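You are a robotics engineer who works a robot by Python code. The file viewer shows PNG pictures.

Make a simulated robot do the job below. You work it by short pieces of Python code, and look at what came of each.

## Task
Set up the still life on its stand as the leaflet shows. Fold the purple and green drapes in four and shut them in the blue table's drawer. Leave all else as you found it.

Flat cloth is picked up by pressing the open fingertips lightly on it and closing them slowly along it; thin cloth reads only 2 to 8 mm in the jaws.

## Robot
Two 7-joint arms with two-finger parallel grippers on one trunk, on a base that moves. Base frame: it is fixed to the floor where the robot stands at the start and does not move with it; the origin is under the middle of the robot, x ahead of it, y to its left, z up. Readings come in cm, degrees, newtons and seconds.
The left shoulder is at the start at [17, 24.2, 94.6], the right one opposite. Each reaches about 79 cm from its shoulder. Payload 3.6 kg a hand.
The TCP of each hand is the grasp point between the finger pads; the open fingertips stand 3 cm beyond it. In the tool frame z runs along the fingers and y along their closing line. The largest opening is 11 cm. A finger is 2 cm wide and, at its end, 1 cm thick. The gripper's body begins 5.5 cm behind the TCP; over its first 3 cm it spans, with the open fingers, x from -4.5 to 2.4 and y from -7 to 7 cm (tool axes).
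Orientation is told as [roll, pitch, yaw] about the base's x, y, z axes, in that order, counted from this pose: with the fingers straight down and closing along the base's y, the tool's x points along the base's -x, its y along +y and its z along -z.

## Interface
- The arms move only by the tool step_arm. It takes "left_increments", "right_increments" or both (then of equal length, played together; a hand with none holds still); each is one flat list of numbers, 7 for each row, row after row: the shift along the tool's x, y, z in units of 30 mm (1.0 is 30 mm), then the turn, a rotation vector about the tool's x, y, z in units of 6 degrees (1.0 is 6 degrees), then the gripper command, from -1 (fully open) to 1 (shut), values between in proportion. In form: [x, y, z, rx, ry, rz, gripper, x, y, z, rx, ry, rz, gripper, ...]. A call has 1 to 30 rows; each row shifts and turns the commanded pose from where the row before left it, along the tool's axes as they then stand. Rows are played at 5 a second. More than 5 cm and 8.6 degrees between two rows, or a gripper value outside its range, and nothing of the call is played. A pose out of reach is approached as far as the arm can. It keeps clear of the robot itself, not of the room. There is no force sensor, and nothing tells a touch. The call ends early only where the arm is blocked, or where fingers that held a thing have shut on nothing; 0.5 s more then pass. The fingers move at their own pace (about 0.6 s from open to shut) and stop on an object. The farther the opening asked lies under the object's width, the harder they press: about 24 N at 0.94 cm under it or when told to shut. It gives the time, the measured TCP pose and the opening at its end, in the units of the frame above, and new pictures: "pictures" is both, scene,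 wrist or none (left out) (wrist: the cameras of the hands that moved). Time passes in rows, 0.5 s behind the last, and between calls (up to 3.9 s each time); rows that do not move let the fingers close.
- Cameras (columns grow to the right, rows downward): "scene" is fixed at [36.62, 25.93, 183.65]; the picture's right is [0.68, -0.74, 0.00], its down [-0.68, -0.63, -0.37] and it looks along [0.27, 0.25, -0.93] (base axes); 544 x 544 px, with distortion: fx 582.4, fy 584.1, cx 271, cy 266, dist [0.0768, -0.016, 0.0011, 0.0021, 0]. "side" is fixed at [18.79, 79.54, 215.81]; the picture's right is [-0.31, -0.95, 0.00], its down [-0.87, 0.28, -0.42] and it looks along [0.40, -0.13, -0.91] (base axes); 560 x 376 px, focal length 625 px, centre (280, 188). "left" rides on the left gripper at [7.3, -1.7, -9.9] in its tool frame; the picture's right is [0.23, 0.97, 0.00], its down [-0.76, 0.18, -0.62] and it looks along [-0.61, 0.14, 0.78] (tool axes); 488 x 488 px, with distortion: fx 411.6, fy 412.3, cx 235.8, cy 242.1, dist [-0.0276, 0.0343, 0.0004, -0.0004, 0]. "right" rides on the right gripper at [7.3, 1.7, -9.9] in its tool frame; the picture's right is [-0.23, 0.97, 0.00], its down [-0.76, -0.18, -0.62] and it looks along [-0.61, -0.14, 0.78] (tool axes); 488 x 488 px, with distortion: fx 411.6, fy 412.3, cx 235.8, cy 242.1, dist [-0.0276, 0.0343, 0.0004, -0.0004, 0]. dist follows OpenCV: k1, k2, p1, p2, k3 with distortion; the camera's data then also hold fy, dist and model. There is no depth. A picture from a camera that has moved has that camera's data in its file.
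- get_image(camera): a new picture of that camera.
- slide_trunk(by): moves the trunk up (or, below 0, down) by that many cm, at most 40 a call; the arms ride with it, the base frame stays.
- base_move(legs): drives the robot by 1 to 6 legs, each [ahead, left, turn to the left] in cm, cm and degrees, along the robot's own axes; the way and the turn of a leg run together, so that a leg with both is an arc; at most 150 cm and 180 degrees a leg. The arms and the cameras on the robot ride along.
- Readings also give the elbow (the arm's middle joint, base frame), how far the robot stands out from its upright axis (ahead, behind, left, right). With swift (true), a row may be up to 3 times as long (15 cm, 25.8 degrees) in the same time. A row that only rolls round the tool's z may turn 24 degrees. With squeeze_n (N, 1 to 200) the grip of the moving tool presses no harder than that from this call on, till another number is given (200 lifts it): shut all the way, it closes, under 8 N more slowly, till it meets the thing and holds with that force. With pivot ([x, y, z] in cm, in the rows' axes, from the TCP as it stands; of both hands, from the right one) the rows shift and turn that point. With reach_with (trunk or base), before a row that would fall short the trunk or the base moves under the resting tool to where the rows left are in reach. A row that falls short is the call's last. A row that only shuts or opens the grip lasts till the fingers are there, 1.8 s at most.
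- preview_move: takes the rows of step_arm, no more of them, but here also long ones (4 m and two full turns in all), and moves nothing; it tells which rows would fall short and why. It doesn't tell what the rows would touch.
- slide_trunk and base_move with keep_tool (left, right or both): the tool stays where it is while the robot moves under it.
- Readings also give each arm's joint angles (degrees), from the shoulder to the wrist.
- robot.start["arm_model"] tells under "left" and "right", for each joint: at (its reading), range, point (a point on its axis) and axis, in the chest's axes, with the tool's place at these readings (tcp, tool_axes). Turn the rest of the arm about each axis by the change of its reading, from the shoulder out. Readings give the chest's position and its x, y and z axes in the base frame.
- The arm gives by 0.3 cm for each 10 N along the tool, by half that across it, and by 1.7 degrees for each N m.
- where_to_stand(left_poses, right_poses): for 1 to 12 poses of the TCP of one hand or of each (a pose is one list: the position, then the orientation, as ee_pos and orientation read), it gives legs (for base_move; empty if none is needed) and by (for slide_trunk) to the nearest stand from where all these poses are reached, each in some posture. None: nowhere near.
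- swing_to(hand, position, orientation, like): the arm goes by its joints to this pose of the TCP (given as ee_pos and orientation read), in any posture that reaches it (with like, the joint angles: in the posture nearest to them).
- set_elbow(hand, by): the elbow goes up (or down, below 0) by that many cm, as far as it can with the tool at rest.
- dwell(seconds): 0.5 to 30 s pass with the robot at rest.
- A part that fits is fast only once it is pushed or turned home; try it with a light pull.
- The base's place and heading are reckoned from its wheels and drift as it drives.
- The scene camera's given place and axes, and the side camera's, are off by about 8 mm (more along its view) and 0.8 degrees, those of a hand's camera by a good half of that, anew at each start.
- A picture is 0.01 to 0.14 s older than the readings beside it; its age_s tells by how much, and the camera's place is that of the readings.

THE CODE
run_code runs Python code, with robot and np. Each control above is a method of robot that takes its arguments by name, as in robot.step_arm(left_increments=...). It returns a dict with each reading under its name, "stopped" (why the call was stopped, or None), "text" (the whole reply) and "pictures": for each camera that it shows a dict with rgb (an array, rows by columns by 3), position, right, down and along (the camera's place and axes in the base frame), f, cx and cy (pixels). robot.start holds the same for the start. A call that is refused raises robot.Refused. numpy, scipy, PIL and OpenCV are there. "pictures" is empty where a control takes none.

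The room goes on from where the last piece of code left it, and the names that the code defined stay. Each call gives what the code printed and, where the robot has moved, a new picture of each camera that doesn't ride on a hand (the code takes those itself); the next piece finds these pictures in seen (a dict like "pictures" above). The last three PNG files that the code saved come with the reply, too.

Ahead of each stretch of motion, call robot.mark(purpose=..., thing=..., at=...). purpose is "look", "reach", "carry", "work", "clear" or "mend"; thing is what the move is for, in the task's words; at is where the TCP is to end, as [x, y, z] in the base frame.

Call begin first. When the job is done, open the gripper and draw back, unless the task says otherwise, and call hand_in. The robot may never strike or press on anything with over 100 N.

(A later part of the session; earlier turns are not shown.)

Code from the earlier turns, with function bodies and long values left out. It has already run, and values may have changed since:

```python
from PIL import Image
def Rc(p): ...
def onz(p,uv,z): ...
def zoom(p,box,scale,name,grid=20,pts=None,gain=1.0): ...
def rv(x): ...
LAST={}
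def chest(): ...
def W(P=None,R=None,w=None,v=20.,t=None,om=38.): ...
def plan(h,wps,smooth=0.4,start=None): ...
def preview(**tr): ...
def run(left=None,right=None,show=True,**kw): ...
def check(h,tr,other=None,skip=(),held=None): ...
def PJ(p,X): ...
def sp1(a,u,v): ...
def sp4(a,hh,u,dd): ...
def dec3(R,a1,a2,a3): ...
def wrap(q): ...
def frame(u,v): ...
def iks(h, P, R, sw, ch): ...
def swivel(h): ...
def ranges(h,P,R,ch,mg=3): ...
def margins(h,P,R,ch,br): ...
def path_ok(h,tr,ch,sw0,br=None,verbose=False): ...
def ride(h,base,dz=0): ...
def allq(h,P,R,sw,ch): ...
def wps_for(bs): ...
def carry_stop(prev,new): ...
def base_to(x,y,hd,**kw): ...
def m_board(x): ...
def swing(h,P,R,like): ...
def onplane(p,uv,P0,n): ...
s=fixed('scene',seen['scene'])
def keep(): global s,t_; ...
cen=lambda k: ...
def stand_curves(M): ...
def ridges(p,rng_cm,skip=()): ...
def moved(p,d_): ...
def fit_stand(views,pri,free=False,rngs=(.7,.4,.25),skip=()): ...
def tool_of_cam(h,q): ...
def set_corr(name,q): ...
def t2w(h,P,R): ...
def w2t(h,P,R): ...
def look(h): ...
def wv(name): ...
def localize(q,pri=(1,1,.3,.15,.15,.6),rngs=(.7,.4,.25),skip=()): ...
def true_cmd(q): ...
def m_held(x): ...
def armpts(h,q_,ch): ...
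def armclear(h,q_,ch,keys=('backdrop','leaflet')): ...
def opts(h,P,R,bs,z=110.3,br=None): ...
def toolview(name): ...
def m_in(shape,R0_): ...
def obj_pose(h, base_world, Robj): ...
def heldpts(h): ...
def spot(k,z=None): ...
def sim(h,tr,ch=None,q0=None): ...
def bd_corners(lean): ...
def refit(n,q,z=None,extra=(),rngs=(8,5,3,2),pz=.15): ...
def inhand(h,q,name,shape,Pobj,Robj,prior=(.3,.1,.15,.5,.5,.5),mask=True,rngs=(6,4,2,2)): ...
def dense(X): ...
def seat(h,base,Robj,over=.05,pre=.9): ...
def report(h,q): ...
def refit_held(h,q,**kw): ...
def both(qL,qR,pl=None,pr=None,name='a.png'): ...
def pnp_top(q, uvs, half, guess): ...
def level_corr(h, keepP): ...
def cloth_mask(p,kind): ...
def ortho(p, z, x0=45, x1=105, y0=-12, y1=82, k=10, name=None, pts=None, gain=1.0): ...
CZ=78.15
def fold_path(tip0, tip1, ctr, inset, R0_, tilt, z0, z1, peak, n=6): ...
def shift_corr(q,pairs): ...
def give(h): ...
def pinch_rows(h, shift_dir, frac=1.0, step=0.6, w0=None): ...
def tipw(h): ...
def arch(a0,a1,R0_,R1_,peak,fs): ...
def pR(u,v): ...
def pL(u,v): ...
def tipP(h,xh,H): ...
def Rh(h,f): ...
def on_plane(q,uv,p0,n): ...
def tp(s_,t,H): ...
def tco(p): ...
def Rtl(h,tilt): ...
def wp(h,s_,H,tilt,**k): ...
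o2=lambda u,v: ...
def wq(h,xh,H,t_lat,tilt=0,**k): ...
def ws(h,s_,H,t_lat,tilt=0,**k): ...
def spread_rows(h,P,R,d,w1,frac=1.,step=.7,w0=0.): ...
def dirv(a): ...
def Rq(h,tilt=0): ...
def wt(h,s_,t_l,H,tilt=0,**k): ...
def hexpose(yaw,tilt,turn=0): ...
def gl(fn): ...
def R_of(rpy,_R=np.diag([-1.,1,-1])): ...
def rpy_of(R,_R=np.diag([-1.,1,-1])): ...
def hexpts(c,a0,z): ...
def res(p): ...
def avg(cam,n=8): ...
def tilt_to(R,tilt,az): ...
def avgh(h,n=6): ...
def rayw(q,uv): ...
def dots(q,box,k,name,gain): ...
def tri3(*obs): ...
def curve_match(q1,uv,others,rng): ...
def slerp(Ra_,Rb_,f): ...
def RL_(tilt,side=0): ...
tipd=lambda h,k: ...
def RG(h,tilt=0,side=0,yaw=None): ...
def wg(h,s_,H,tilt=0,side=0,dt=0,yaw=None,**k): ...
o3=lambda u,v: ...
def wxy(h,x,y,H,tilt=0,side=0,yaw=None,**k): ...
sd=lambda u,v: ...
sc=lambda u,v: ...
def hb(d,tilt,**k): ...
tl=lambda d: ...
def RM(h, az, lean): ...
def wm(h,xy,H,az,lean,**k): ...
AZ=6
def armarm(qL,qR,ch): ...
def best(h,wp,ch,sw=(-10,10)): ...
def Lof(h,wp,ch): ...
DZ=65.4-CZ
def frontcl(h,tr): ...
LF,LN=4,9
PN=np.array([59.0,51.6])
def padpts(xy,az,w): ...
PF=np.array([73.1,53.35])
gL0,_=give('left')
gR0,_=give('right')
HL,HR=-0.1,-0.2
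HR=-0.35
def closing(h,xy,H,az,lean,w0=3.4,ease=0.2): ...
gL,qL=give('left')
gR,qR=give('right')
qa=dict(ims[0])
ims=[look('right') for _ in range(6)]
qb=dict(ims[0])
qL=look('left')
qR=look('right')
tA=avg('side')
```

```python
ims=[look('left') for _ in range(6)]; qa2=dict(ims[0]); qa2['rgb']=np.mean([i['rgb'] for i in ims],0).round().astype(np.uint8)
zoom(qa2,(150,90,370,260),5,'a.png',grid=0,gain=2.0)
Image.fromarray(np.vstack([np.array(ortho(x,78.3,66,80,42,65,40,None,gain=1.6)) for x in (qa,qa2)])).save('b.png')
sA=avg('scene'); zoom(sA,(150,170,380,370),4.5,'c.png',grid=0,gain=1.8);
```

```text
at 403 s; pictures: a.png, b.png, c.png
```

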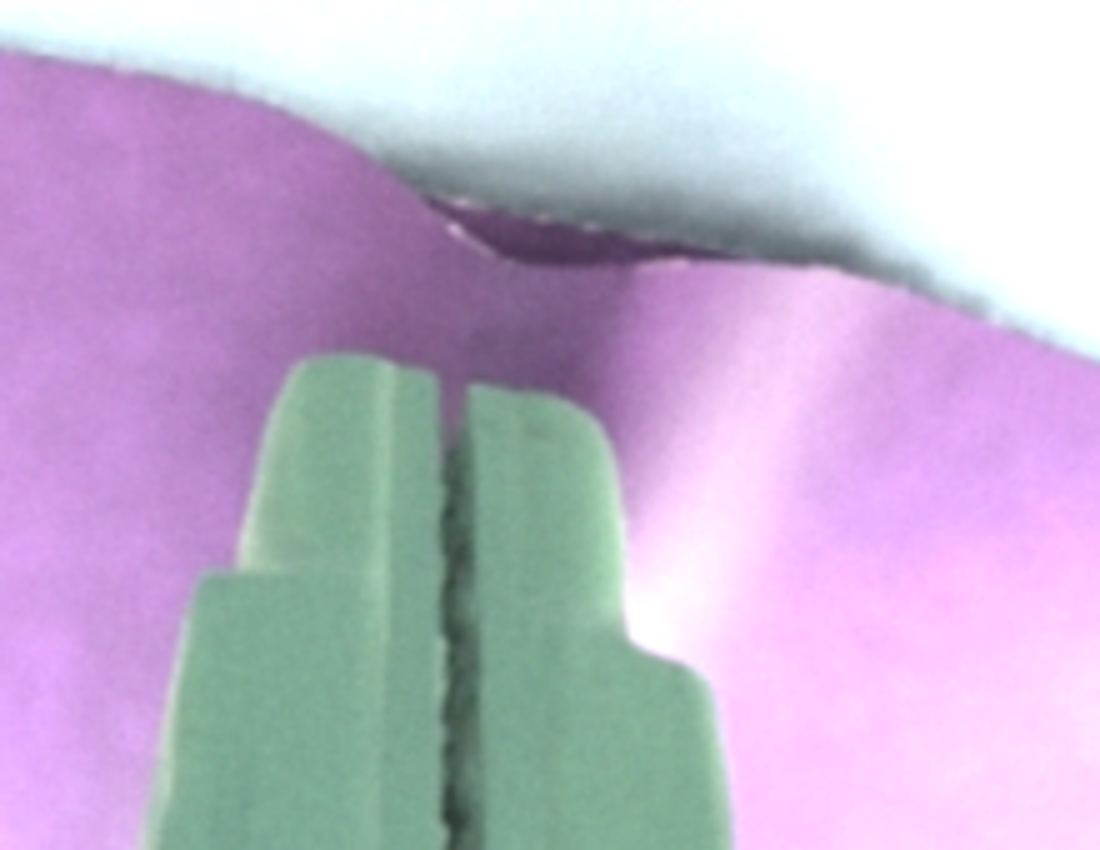

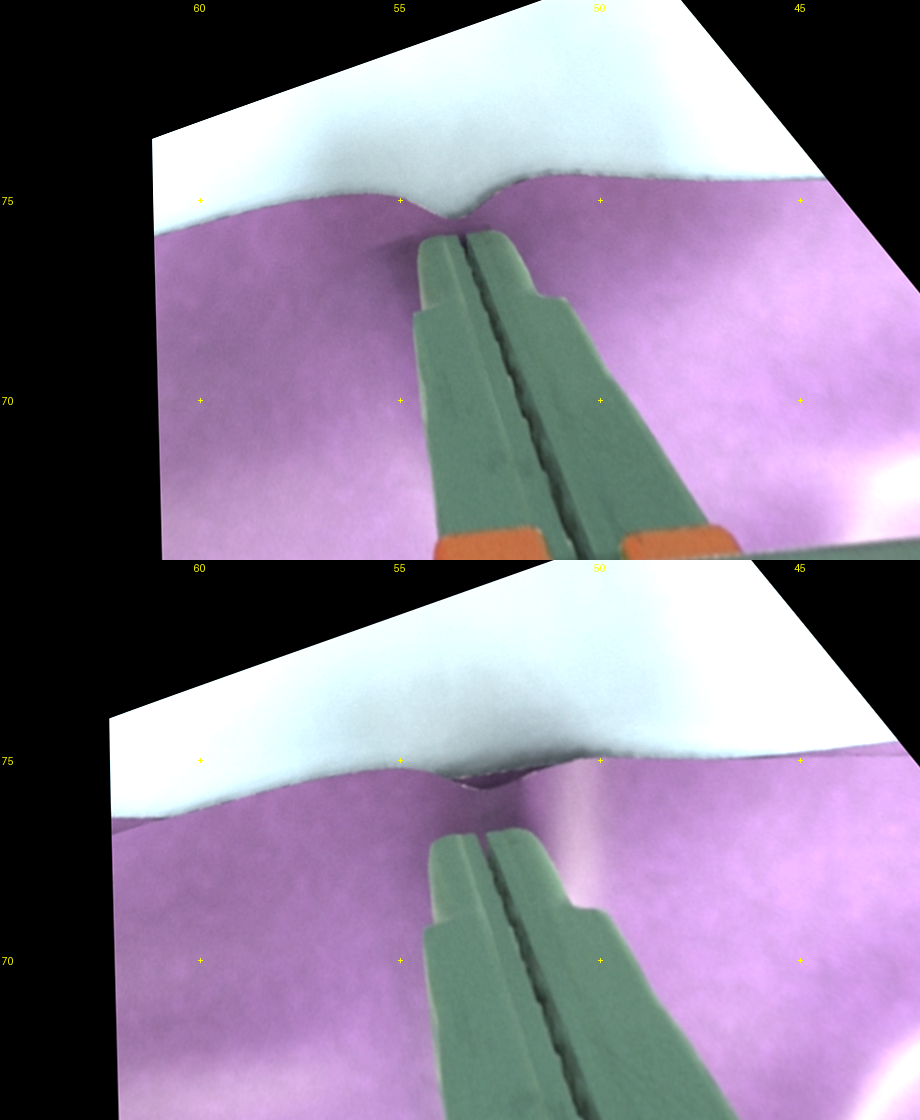

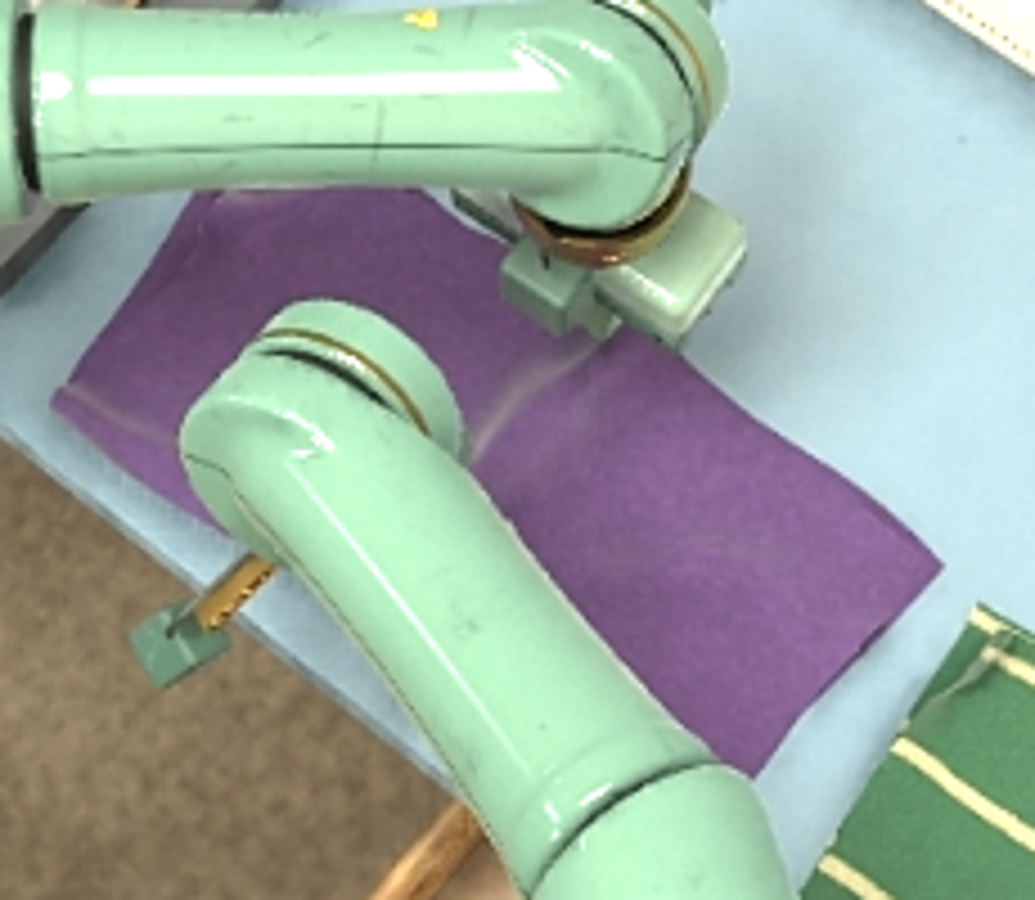

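```python
cs={'far left':onz(tA,np.array([232,221.6]),CZ),'far right':onz(tA,np.array([374.3,168]),CZ),'far right s':onz(sA,np.array([359.3,295.6]),CZ),'near right':onz(tA,np.array([403.6,230.6]),CZ),'near left':onz(sA,np.array([161.3,259.6]),CZ)}
for k,v in cs.items(): print(k,v.round(1))
print('ridge scene',[onz(sA,np.array([150+u/4.5,170+v/4.5]),CZ+z).round(1) for u,v,z in [(590,350,1.0),(530,385,1.5),(480,445,2)]])
print('ridge side',[onz(tA,np.array([220+u/5,140+v/5]),CZ+z).round(1) for u,v,z in [(480,290,1.0),(520,335,1.5),(540,385,2)]])
print(tipw('left'),tipw('right'))
```

```text
far left [71.9 72.5 78.2]
far right [74.9 35.4 78.2]
far right s [75.  35.4 78.2]
near right [57.6 34.8 78.2]
near left [54.6 68.5 78.2]
ridge scene [array([72. , 52.8, 79.2]), array([68.8, 53.4, 79.6]), array([65.2, 53. , 80.2])]
ridge side [array([71.2, 51.9, 79.2]), array([68.3, 50.9, 79.6]), array([65.5, 51. , 80.2])]
(array([73.1 , 53.35, 81.02]), array([[ 0.99,  0.1 ,  0.07],
       [ 0.1 , -0.99,  0.01],
       [ 0.07,  0.  , -1.  ]])) (array([59.  , 51.6 , 81.01]), array([[-0.98, -0.1 ,  0.16],
       [-0.1 ,  0.99,  0.02],
       [-0.16, -0.  , -0.99]]))
at 403 s; pictures: none, as the robot has not moved
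```

```python
PF=np.array([72.5,53.4]); HL=-0.2
robot.mark(purpose='mend',thing='purple drape (pinch the far end of the middle line again)',at=[72.3,53.4,81.0])
tr=plan('left',[wm('left',PF,2.6,AZ,LF,w=5.0,t=0.5),wm('left',PF,0.6,AZ,LF,w=5.0,t=0.4),wm('left',PF,HL,AZ,LF,w=5.0,t=0.4)],smooth=0.2)
r=preview(left=tr)
if 'every row' in r['text']:
    ok=run(left=tr)
    gL,qL=give('left'); print('press',(gL-gL0).round(2))
    zoom(qL,(60,40,440,330),2.6,'a.png',grid=0,gain=1.7)
```

```text
8 rows: every row is in reach
left world [72.43 53.36 81.23] [   0.3    3.8 -174.1] meas-cmd [ 0.13 -0.02  0.22] [-0.3  0.2 -0.1] w 4.96 q [75.5, 16.7, -71.4, 59.7, 92.8, -101.8, -96.1] elb [49.09, 71.42, 102.81]
right world [58.61 51.57 83.91] [ 0.1 -9.2  5.7] meas-cmd [ 0.07  0.02 -0.06] [ 0.1 -0.1 -0.3] w 0.18 q [98.0, -10.3, -110.9, 71.3, 107.7, -78.9, 94.7] elb [45.01, 25.19, 112.69]
t 405.0 base [8.64, 45.66, -7.4] chest [15.25, 45.15, 115.26]
press [0.13 0.02 0.32]
at 405 s; pictures: scene, side, a.png
```

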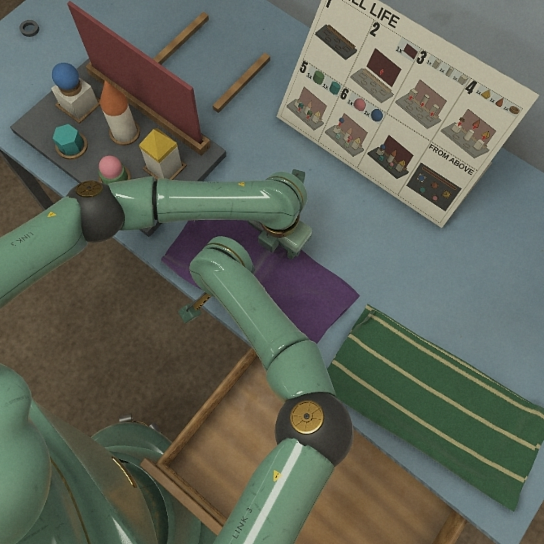

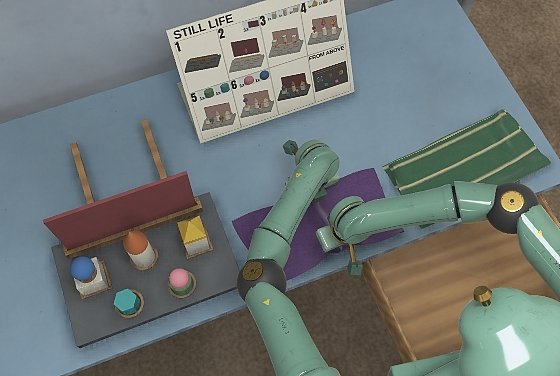

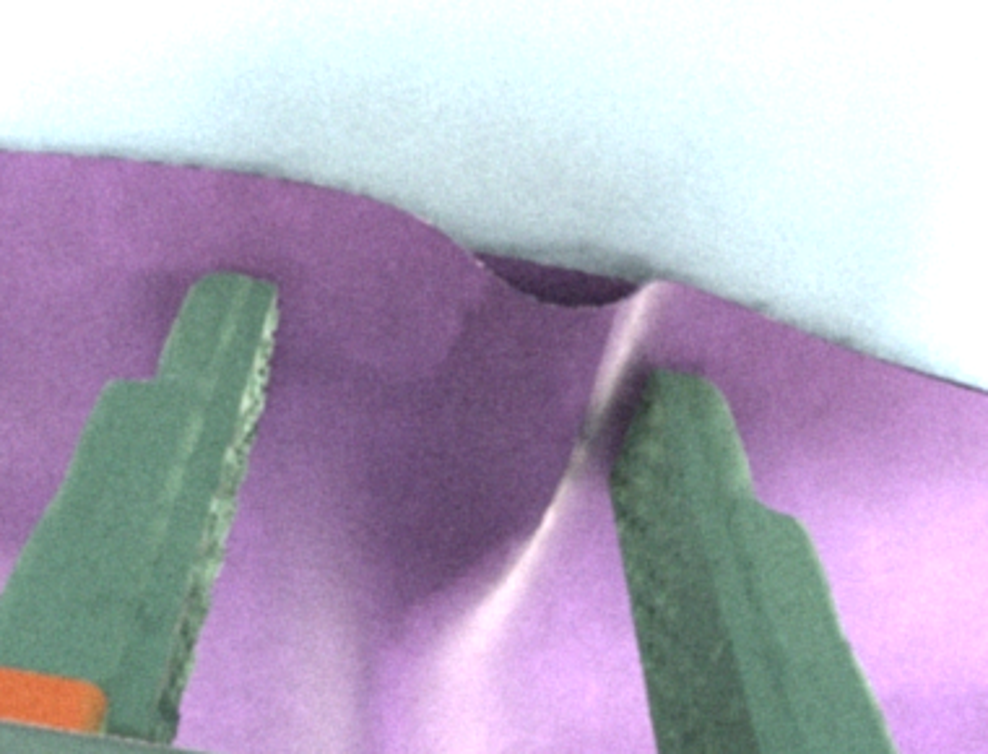

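```python
def closing2(h,xy,Hs,az,lean,ws):
    tr=[]
    for w,H in zip(ws,Hs):
        k=wm(h,xy,H,az,lean); P,R=w2t(h,k['P'],k['R']); tr.append((P,R,float(w)))
    return tr
ws=np.arange(4.6,1.7,-0.4)
ok=run(left=closing2('left',PF,HL+np.linspace(0.01,0.08,len(ws)),AZ,LF,ws))
gL,qL=give('left'); print('press',(gL-gL0).round(2))
zoom(qL,(60,40,440,330),2.6,'a.png',grid=0,gain=1.7);
```

```text
left world [72.42 53.26 81.24] [   0.4    3.9 -174.2] meas-cmd [ 0.12 -0.12  0.15] [-0.4  0.1 -0.2] w 1.74 q [75.4, 16.7, -71.3, 60.0, 92.7, -101.8, -96.0] elb [49.09, 71.51, 102.81]
right world [58.64 51.56 83.89] [ 0.1 -9.2  5.7] meas-cmd [ 0.1   0.01 -0.08] [ 0.1 -0.1 -0.3] w 0.18 q [98.1, -10.3, -110.9, 71.4, 107.7, -78.9, 94.7] elb [45.01, 25.19, 112.69]
t 408.0 base [8.65, 45.66, -7.4] chest [15.31, 45.13, 115.27]
press [ 0.14 -0.09  0.25]
at 408 s; pictures: scene, side, a.png
```

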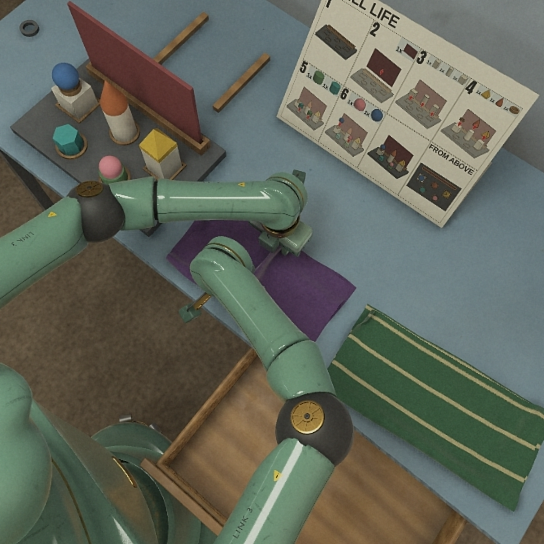

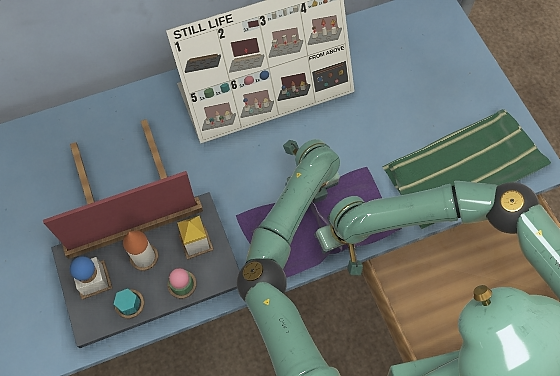

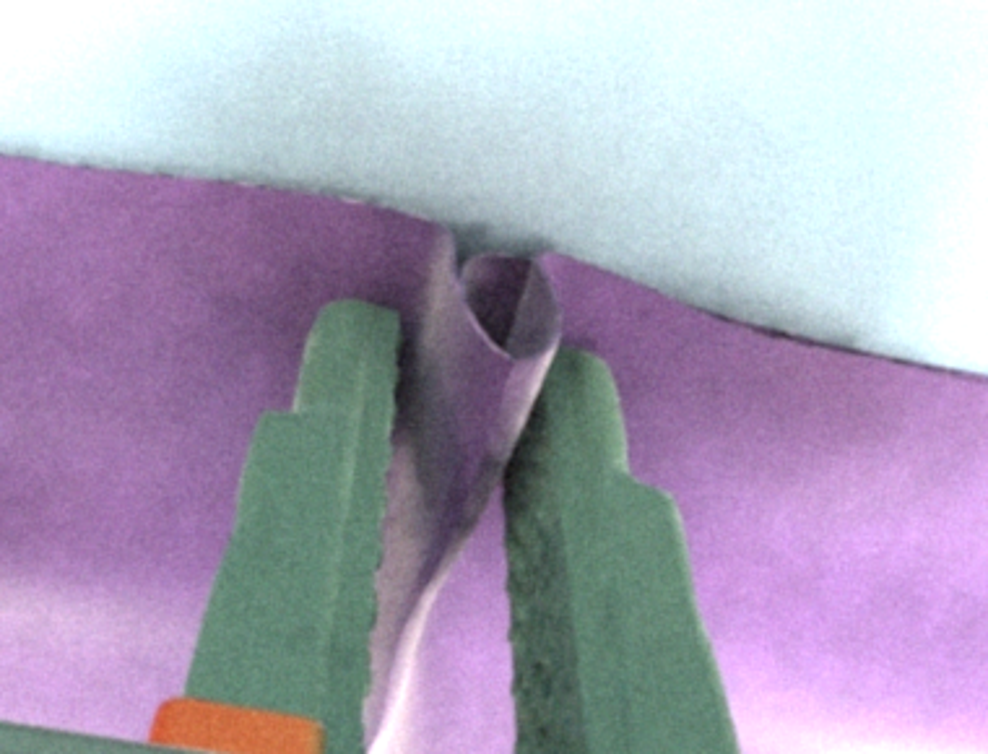

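```python
ok=run(left=closing2('left',PF,HL+np.array([0.09,0.10,0.13,0.2,0.25]),AZ,LF,[1.35,0.9,0.45,0.0,0.0]))
gL,qL=give('left'); print('press',(gL-gL0).round(2))
zoom(qL,(60,40,440,330),2.6,'a.png',grid=0,gain=1.7)
if LAST['left_width']>0.15:
    robot.mark(purpose='work',thing='purple drape (lift by the middle line to fold it)',at=[72.0,53.4,88.2])
    ok=run(left=plan('left',[wm('left',PF,7,AZ,LF,t=1.2)],smooth=0.3),right=plan('right',[wm('right',PN,3.0,AZ,LN,t=0.5),wm('right',PN,7,AZ,LN,t=0.7)],smooth=0.3))
    qL=look('left');qR=look('right'); both(qL,qR,name='b.png')
    tA=avg('side'); zoom(tA,(220,140,420,290),5,'c.png',grid=0,gain=1.5)
```

```text
left world [72.43 53.38 81.22] [   0.3    3.9 -173.9] meas-cmd [ 0.13  0.   -0.04] [-0.3  0.1  0.1] w 0.3 q [75.4, 16.8, -71.3, 60.2, 92.7, -101.9, -95.7] elb [49.09, 71.51, 102.81]
right world [58.65 51.56 83.89] [ 0.1 -9.2  5.7] meas-cmd [ 0.11  0.01 -0.08] [ 0.1 -0.1 -0.3] w 0.18 q [98.1, -10.3, -110.9, 71.4, 107.7, -79.0, 94.7] elb [45.01, 25.19, 112.69]
t 409.8 base [8.65, 45.66, -7.4] chest [15.32, 45.13, 115.27]
press [0.12 0.   0.08]
left world [72.41 53.34 88.1 ] [   0.2    3.9 -173.9] meas-cmd [ 0.11 -0.04 -0.11] [-0.2  0.1  0.1] w 0.3 q [81.2, 19.2, -70.3, 66.5, 101.7, -112.3, -87.7] elb [50.11, 72.7, 105.92]
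right world [58.67 51.54 88.19] [ 0.2 -9.2  5.7] meas-cmd [ 0.14 -0.02 -0.08] [ 0.2 -0.1 -0.2] w 0.18 q [103.0, -9.0, -108.1, 74.5, 112.4, -82.8, 96.2] elb [45.21, 24.49, 115.4]
t 412.0 base [8.65, 45.66, -7.4] chest [15.35, 45.12, 115.27]
at 412 s; pictures: scene, side, a.png, b.png, c.png
```

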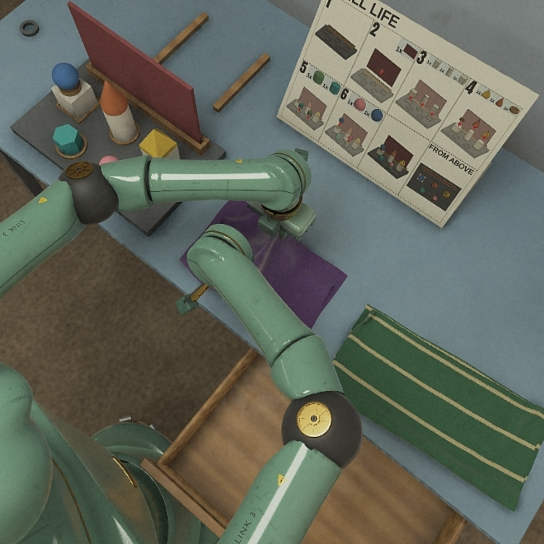

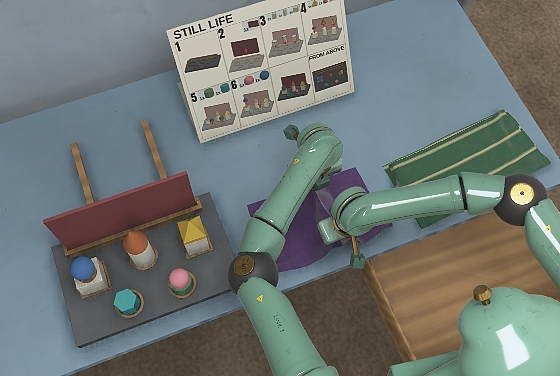

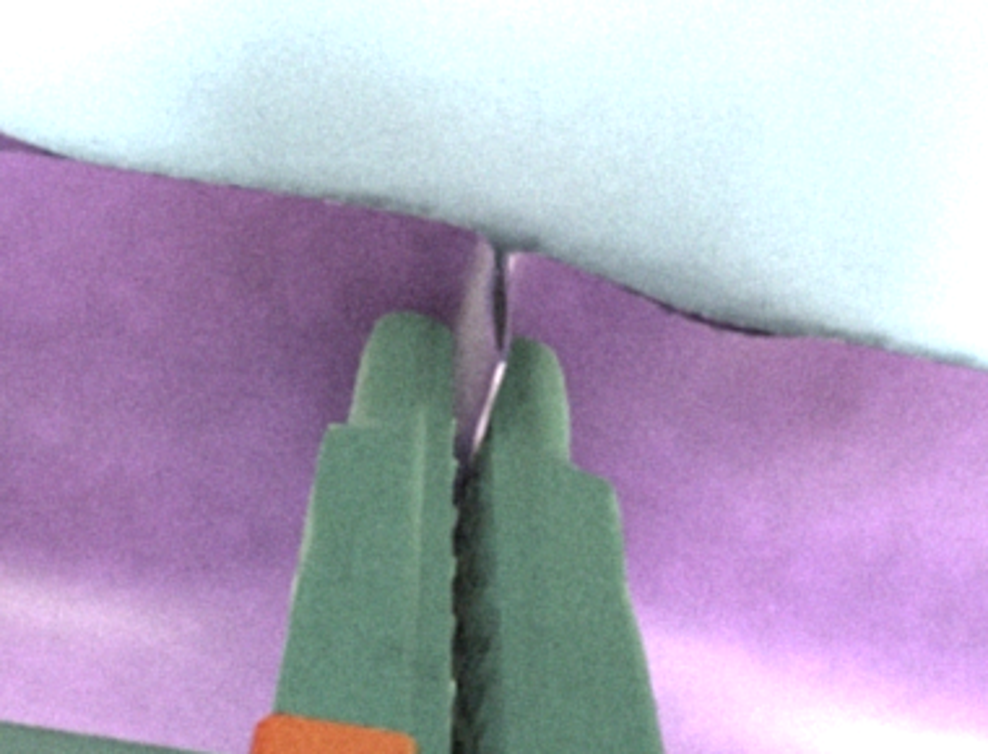

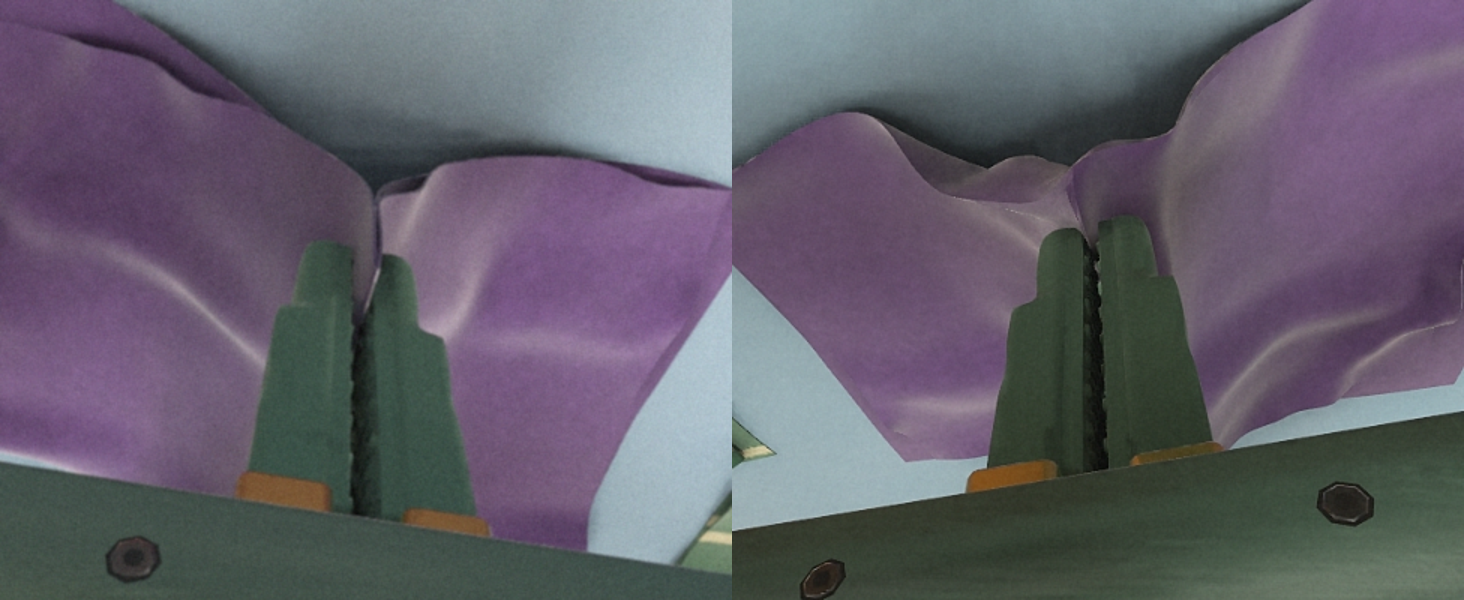

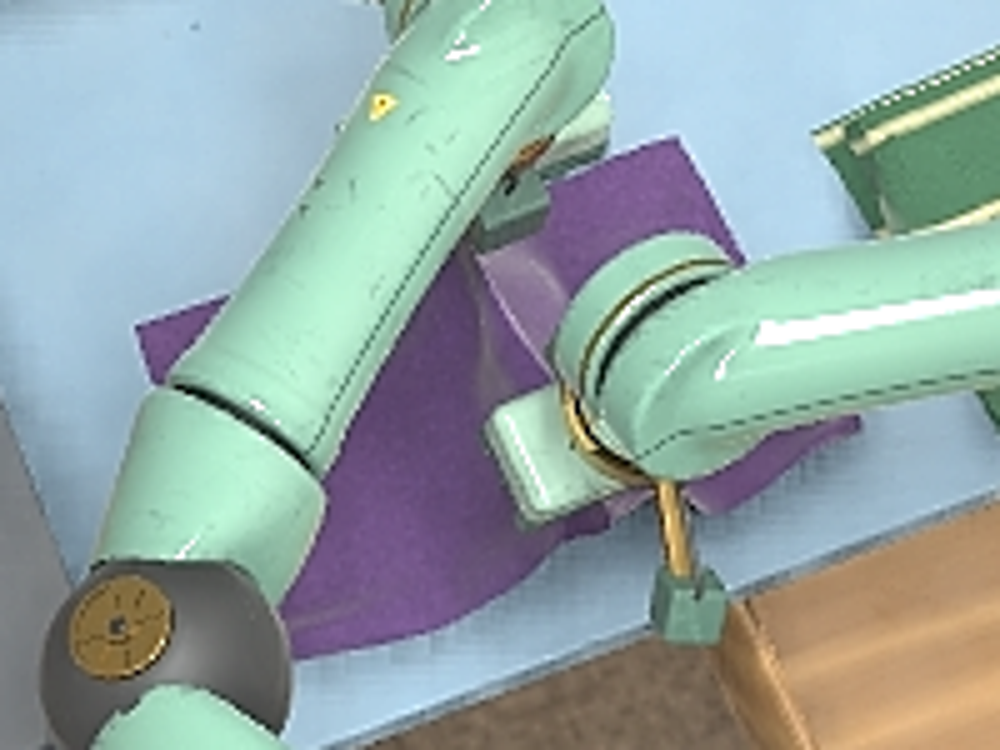

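```python
def pairw(C,H,phi,d,lf,ln,tilt=0,w=None,t=None,dH=0):
    u=np.array([np.cos(np.radians(phi)),np.sin(np.radians(phi)),0]); out=[]
    for h,sg,l in(('left',1,lf),('right',-1,ln)):
        R=rv(-u*tilt)@RM(h,phi,l); tip=np.array([C[0],C[1],CZ+H+sg*dH/2])+sg*u*d/2
        out.append(W(tip-3*R[:,2],R,w,t=t))
    return out
def pairplan(L,smooth=0.4): return plan('left',[x[0] for x in L],smooth),plan('right',[x[1] for x in L],smooth)
C0=(PF+PN)/2; d0=np.linalg.norm(PF-PN); ph0=np.degrees(np.arctan2(*(PF-PN)[::-1])); print(C0,d0,ph0)
TC=-20.7; DS=d0+0.2
C1=tp(-4.5,TC,0)[:2]
L=[pairw(C0+[-0.5,0],13,ph0,DS,4,9,t=0.7),pairw(C0+[-2,-0.5],18.5,ph0+6,DS,3,8,t=0.7),pairw(C0+[-6,-3.5],21,30,DS,1,7,t=0.8),pairw(C0+[-10,-9],21.3,55,DS,-1,5,t=0.9),pairw(C1+[0.8,5],21.3,78,DS,-2,4,t=0.9),pairw(C1,21,94.1,DS,-3,3,t=0.9)]
trL,trR=pairplan(L)
check('left',trL,trR);check('right',trR,trL)
print([round(float(np.linalg.norm((lambda a,b:a[0]+3*a[1][:,2]-b[0]-3*b[1][:,2])(t2w('left',*x[:2]),t2w('right',*y[:2])))),1) for x,y in zip(trL,trR)])
r=preview(left=trL,right=trR)
oL=sim('left',trL);oR=sim('right',trR); ch=chest(); print([armarm(a[0],b[0],ch)[0] for a,b in zip(oL,oR)][::2])
```

```text
[65.75 52.5 ] 13.6194713553794 7.594643368591434
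left 27 rows; least clearance: [(4.6, 'other hand', 0), (7.6, 'table', 0), (19.2, 'backdrop', 0), (19.9, 'pyr', 0), (20.3, 'box', 0), (29.8, 'stand', 14)]
right 27 rows; least clearance: [(4.6, 'other hand', 0), (7.6, 'table', 0), (21.2, 'stand', 0), (21.9, 'pyr', 0), (22.3, 'box', 0), (29.0, 'backdrop', 7)]
[13.6, 13.7, 13.7, 13.8, 13.8, 13.8, 13.8, 13.8, 13.7, 13.7, 13.7, 13.7, 13.6, 13.5, 13.5, 13.6, 13.7, 13.6, 13.5, 13.6, 13.7, 13.7, 13.7, 13.7, 13.7, 13.8, 13.8]
27 rows: every row is in reach
left min-norm sim: end [116.  10. -95. 102. 134. -98.  41.] elbow [ 50.63  67.46 122.9 ] arm clearance [21. 21. 21. 21. 22. 22. 22. 23. 23. 24. 24. 25. 25. 25. 26. 26. 27. 27. 28. 28. 29. 29. 30. 30. 31. 31. 31.] err 0.02
right min-norm sim: end [ 105.   44.  -83.  115.  138. -117.   10.] elbow [ 35.61  -1.77 117.1 ] arm clearance [33. 33. 34. 34. 35. 36. 37. 39. 40. 42. 43. 45. 46. 48. 49. 51. 52. 53. 55. 57. 58. 58. 58. 57. 57. 57. 57.] err 0.02
[np.float64(3.1), np.float64(3.5), np.float64(4.0), np.float64(4.7), np.float64(5.6), np.float64(6.5), np.float64(6.7), np.float64(6.6), np.float64(6.8), np.float64(6.8), np.float64(7.0), np.float64(7.1), np.float64(7.2), np.float64(7.3)]
at 412 s; pictures: scene, side
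```

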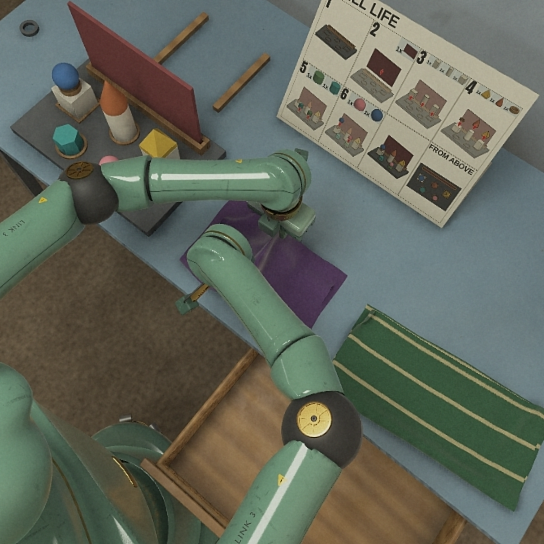

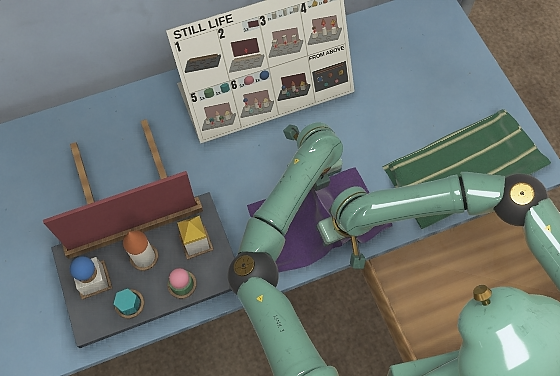

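```python
DS=d0
L=[pairw(C0+[-0.5,0],13,ph0,DS,4,9,t=0.7),pairw(C0+[-2,-0.5],18.5,ph0+6,DS,3,8,t=0.7),pairw(C0+[-6,-3.5],21,30,DS,1,7,t=0.8),pairw(C0+[-10,-9],21.3,55,DS,-1,5,t=0.9),pairw(C1+[0.8,5],21.3,78,DS,-2,4,t=0.9),pairw(C1,21,94.1,DS,-3,3,t=0.9)]
def pw(s_,h,tilt=0,**k): return pairw(tp(s_,TC,0)[:2],DZ+h,94.1,DS,-3,3,tilt=tilt,**k)
L2=[pw(-2,18,t=1.2),pw(-7,13,t=0.8),pw(-19.5,1.3,t=1.5),pw(-22,1.3,t=0.4),pw(-22,12,t=0.6)]
a_,b_=pairplan(L+L2); r=preview(left=a_,right=b_)
if 'every row' in r['text']:
    trL,trR=pairplan(L)
    robot.mark(purpose='carry',thing="purple drape (folded, to the blue table's drawer)",at=[float(v) for v in L[-1][0]['P']])
    ok=run(left=trL,right=trR)
    qL=look('left');qR=look('right'); both(qL,qR,name='a.png')
    tA=avg('side'); zoom(tA,(300,120,500,320),4.5,'b.png',grid=0,gain=1.5)
    sA=avg('scene'); zoom(sA,(200,260,420,480),4,'c.png',grid=0,gain=1.5)
```

```text
49 rows: left hand would fall short: row 24, 25 (row 24: the arm would meet the robot's body; short by 2.6 cm and 0.0 degrees; the last pose is in reach with the trunk moved by 5.0 cm; with reach_with the robot looks for a place from which the rows are in reach)
at 412 s; pictures: scene, side
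```

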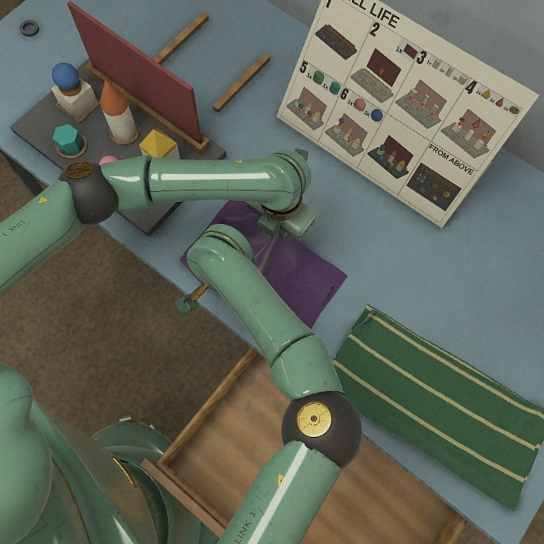

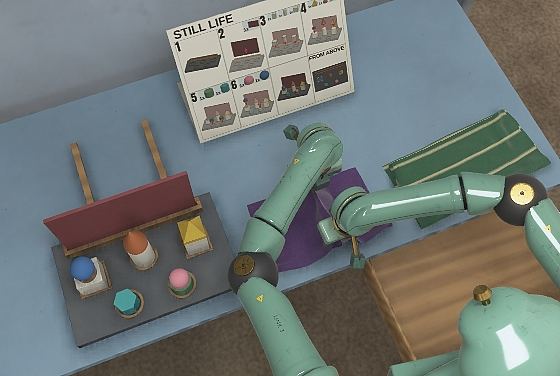

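```python
L2=[pw(-2,18,t=1.2),pw(-7,13,t=0.8),pw(-19.5,1.3,t=1.5),pw(-22,1.3,t=0.4),pw(-22,4.5,t=0.4),pw(-16,14,t=0.6)]
a_,b_=pairplan(L+L2); r=preview(left=a_,right=b_)
if 'every row' in r['text']:
    trL,trR=pairplan(L)
    robot.mark(purpose='carry',thing="purple drape (folded, to the blue table's drawer)",at=[float(v) for v in L[-1][0]['P']])
    ok=run(left=trL,right=trR)
    qL=look('left');qR=look('right'); both(qL,qR,name='a.png')
    tA=avg('side'); zoom(tA,(300,120,500,320),4.5,'b.png',grid=0,gain=1.5)
    sA=avg('scene'); zoom(sA,(200,260,420,480),4,'c.png',grid=0,gain=1.5)
```

```text
51 rows: every row is in reach
left world [ 50.35  38.25 102.06] [ -0.3  -2.9 -85.7] meas-cmd [ 0.14 -0.03 -0.08] [0.1 0.3 0.2] w 0.3 q [116.3, 9.6, -95.8, 101.6, 134.2, -97.3, 40.7] elb [50.5, 67.3, 123.21]
right world [ 51.32  24.37 102.08] [-0.  -3.3 94.2] meas-cmd [ 0.11 -0.01 -0.07] [ 0.3 -0.   0. ] w 0.18 q [105.4, 44.2, -83.8, 114.9, 137.7, -116.0, 9.5] elb [35.6, -1.69, 117.41]
t 418.4 base [8.65, 45.66, -7.4] chest [15.34, 45.11, 115.27]
at 419 s; pictures: scene, side, a.png, b.png, c.png
```

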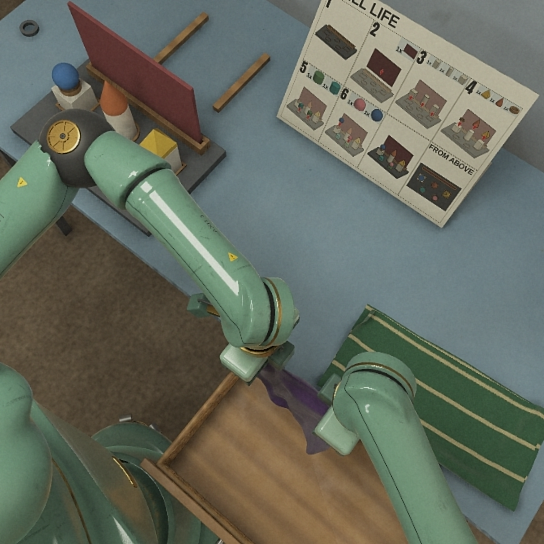

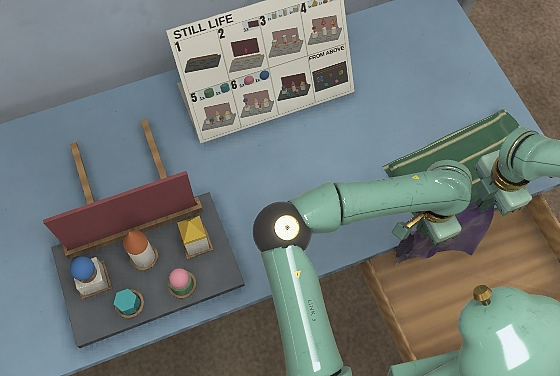

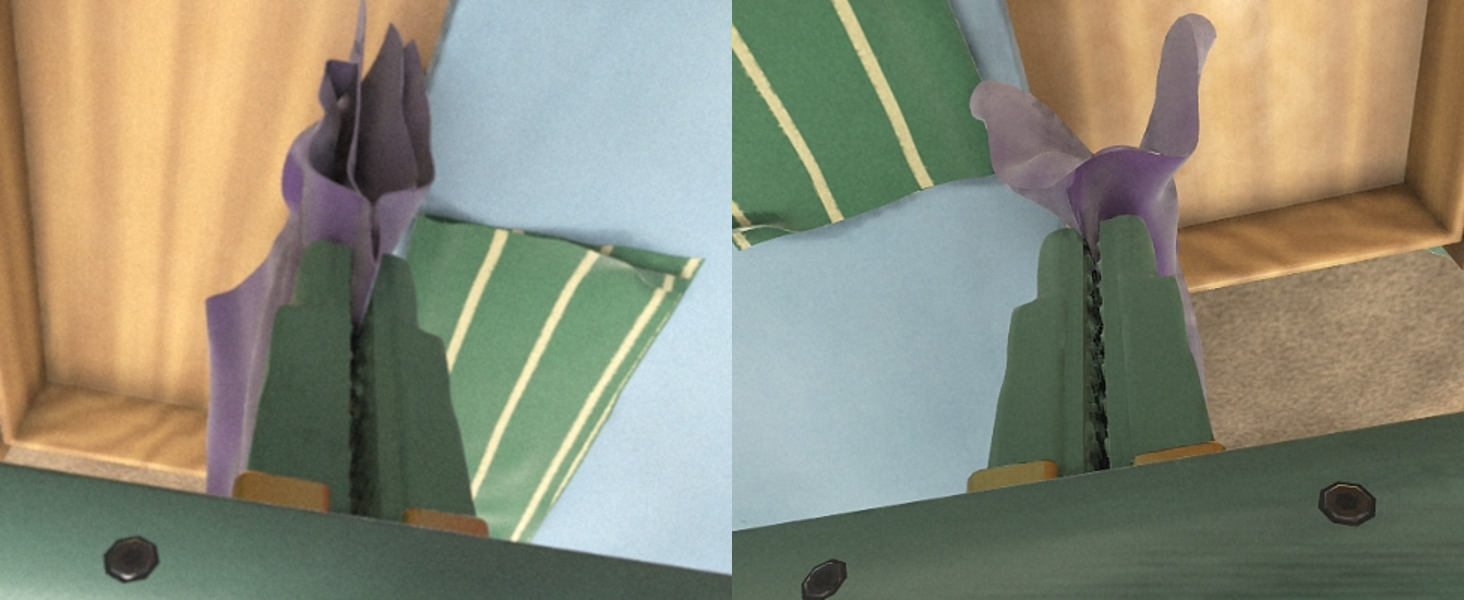

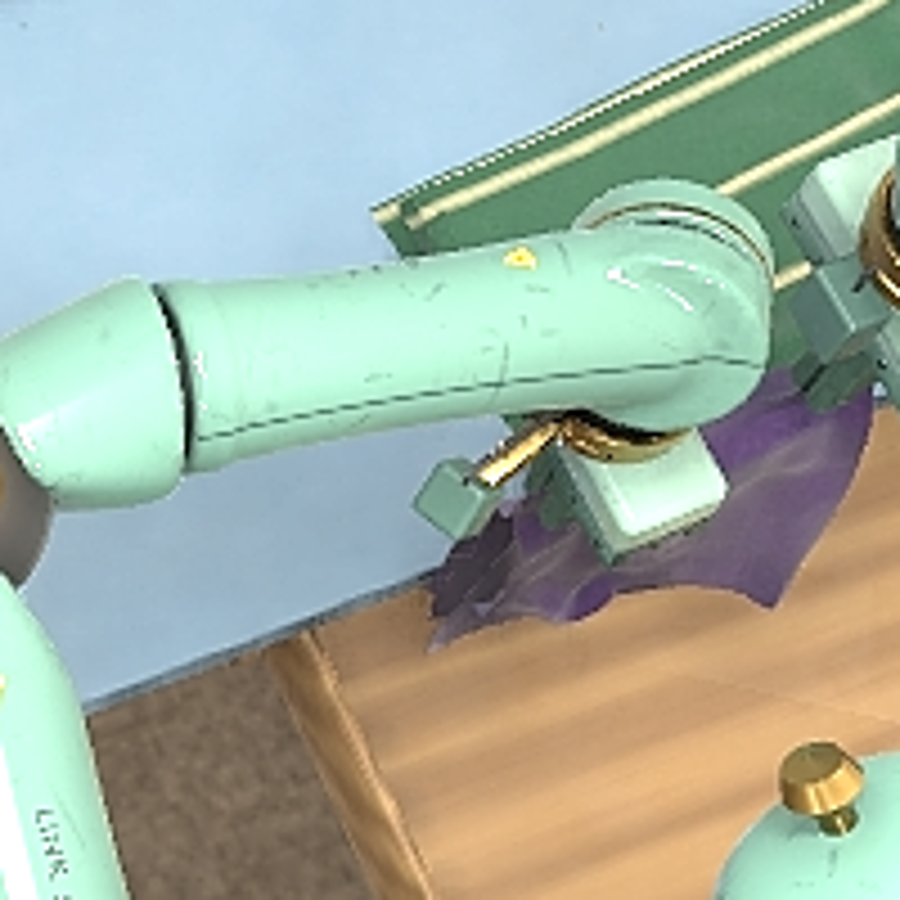

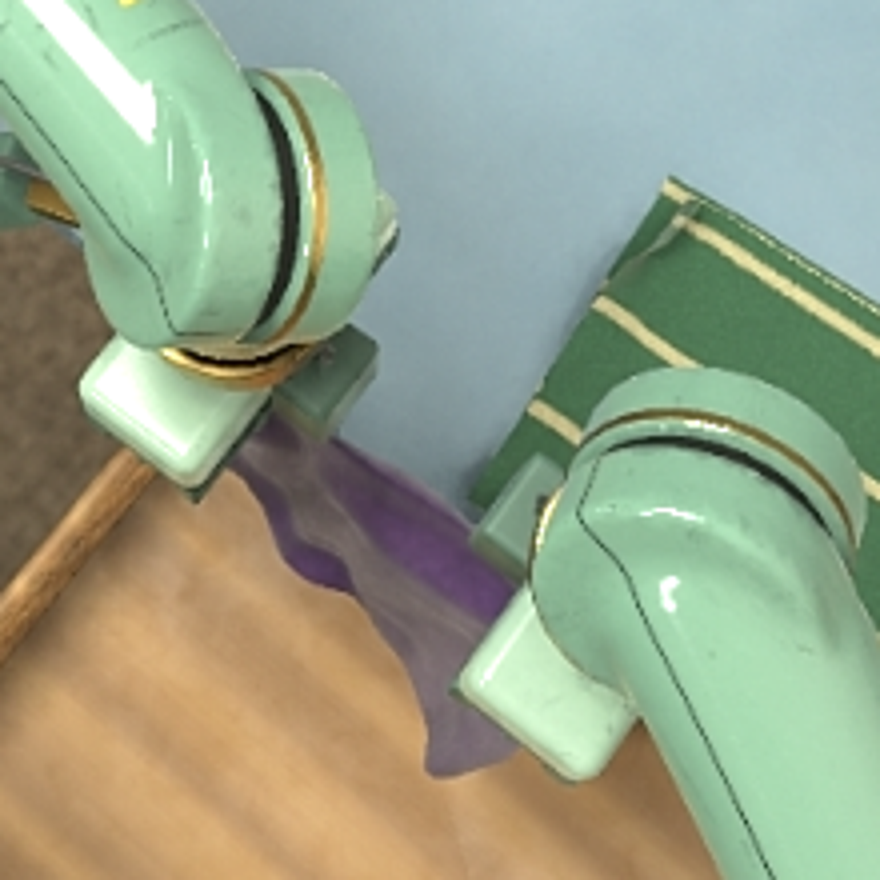

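```python
X,e=tri3((sA,np.array([308,453.])),(tA,np.array([471.8,254.9]))); print('near wing',tco(X).round(1),e,'in R cam',PJ(qR,X[None])[0].round(), 'seen',pR(1195,15), 'L',PJ(qL,X[None])[0].round(),pL(208,298))
X,e=tri3((qL,np.array(pL(362,0))),(tA,np.array([395.3,264.6]))); print('left corner',tco(X).round(1),e)
for z in (81,83,85,88): print(z,'far wing',tco(onz(qR,np.array(pR(978,95)),z)).round(1),'near wing',tco(onz(qR,np.array(pR(1195,15)),z)).round(1),'left corners',[tco(onz(qL,np.array(pL(*u_)),z)).round(1) for u_ in [(392,27),(412,42),(328,62)]])
print(tco(tipw('left')[0]),tco(tipw('right')[0]))
ims=[look('right') for _ in range(6)]; qb=dict(ims[0]); qb['rgb']=np.mean([i['rgb'] for i in ims],0).round().astype(np.uint8)
zoom(qb,(130,0,360,250),4,'a.png',grid=0,gain=1.4)
ims=[look('left') for _ in range(6)]; qa=dict(ims[0]); qa['rgb']=np.mean([i['rgb'] for i in ims],0).round().astype(np.uint8)
zoom(qa,(110,0,340,330),3.2,'b.png',grid=0,gain=1.6);
```

```text
near wing [ -9.4 -27.6   4.9] [[-0.3, 0.5], [-0.2, -0.4]] in R cam [313.  17.] seen (308.6666666666667, 10.0) L [141. 202.] (138.66666666666666, 198.66666666666666)
left corner [ -4.8 -11.4   2.9] [[0.7, -0.7], [0.3, 0.0]]
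81 far wing [  1.  -26.5   2.8] near wing [ -9.4 -27.5   2.8] left corners [array([ -3.3, -12.2,   2.8]), array([ -2.2, -12.5,   2.8]), array([ -5.7, -14.3,   2.8])]
83 far wing [  0.6 -27.1   4.8] near wing [ -9.2 -28.    4.8] left corners [array([ -3.4, -11.8,   4.8]), array([ -2.5, -12.1,   4.8]), array([ -5.7, -13.7,   4.8])]
85 far wing [  0.1 -27.6   6.8] near wing [ -8.9 -28.5   6.8] left corners [array([ -3.6, -11.3,   6.8]), array([ -2.7, -11.6,   6.8]), array([ -5.7, -13.1,   6.8])]
88 far wing [ -0.5 -28.5   9.8] near wing [ -8.6 -29.2   9.8] left corners [array([ -3.9, -10.7,   9.8]), array([ -3.1, -11. ,   9.8]), array([ -5.8, -12.3,   9.8])]
[ -4.5  -13.89  21.  ] [ -4.5  -27.51  21.  ]
at 419 s; pictures: a.png, b.png
```

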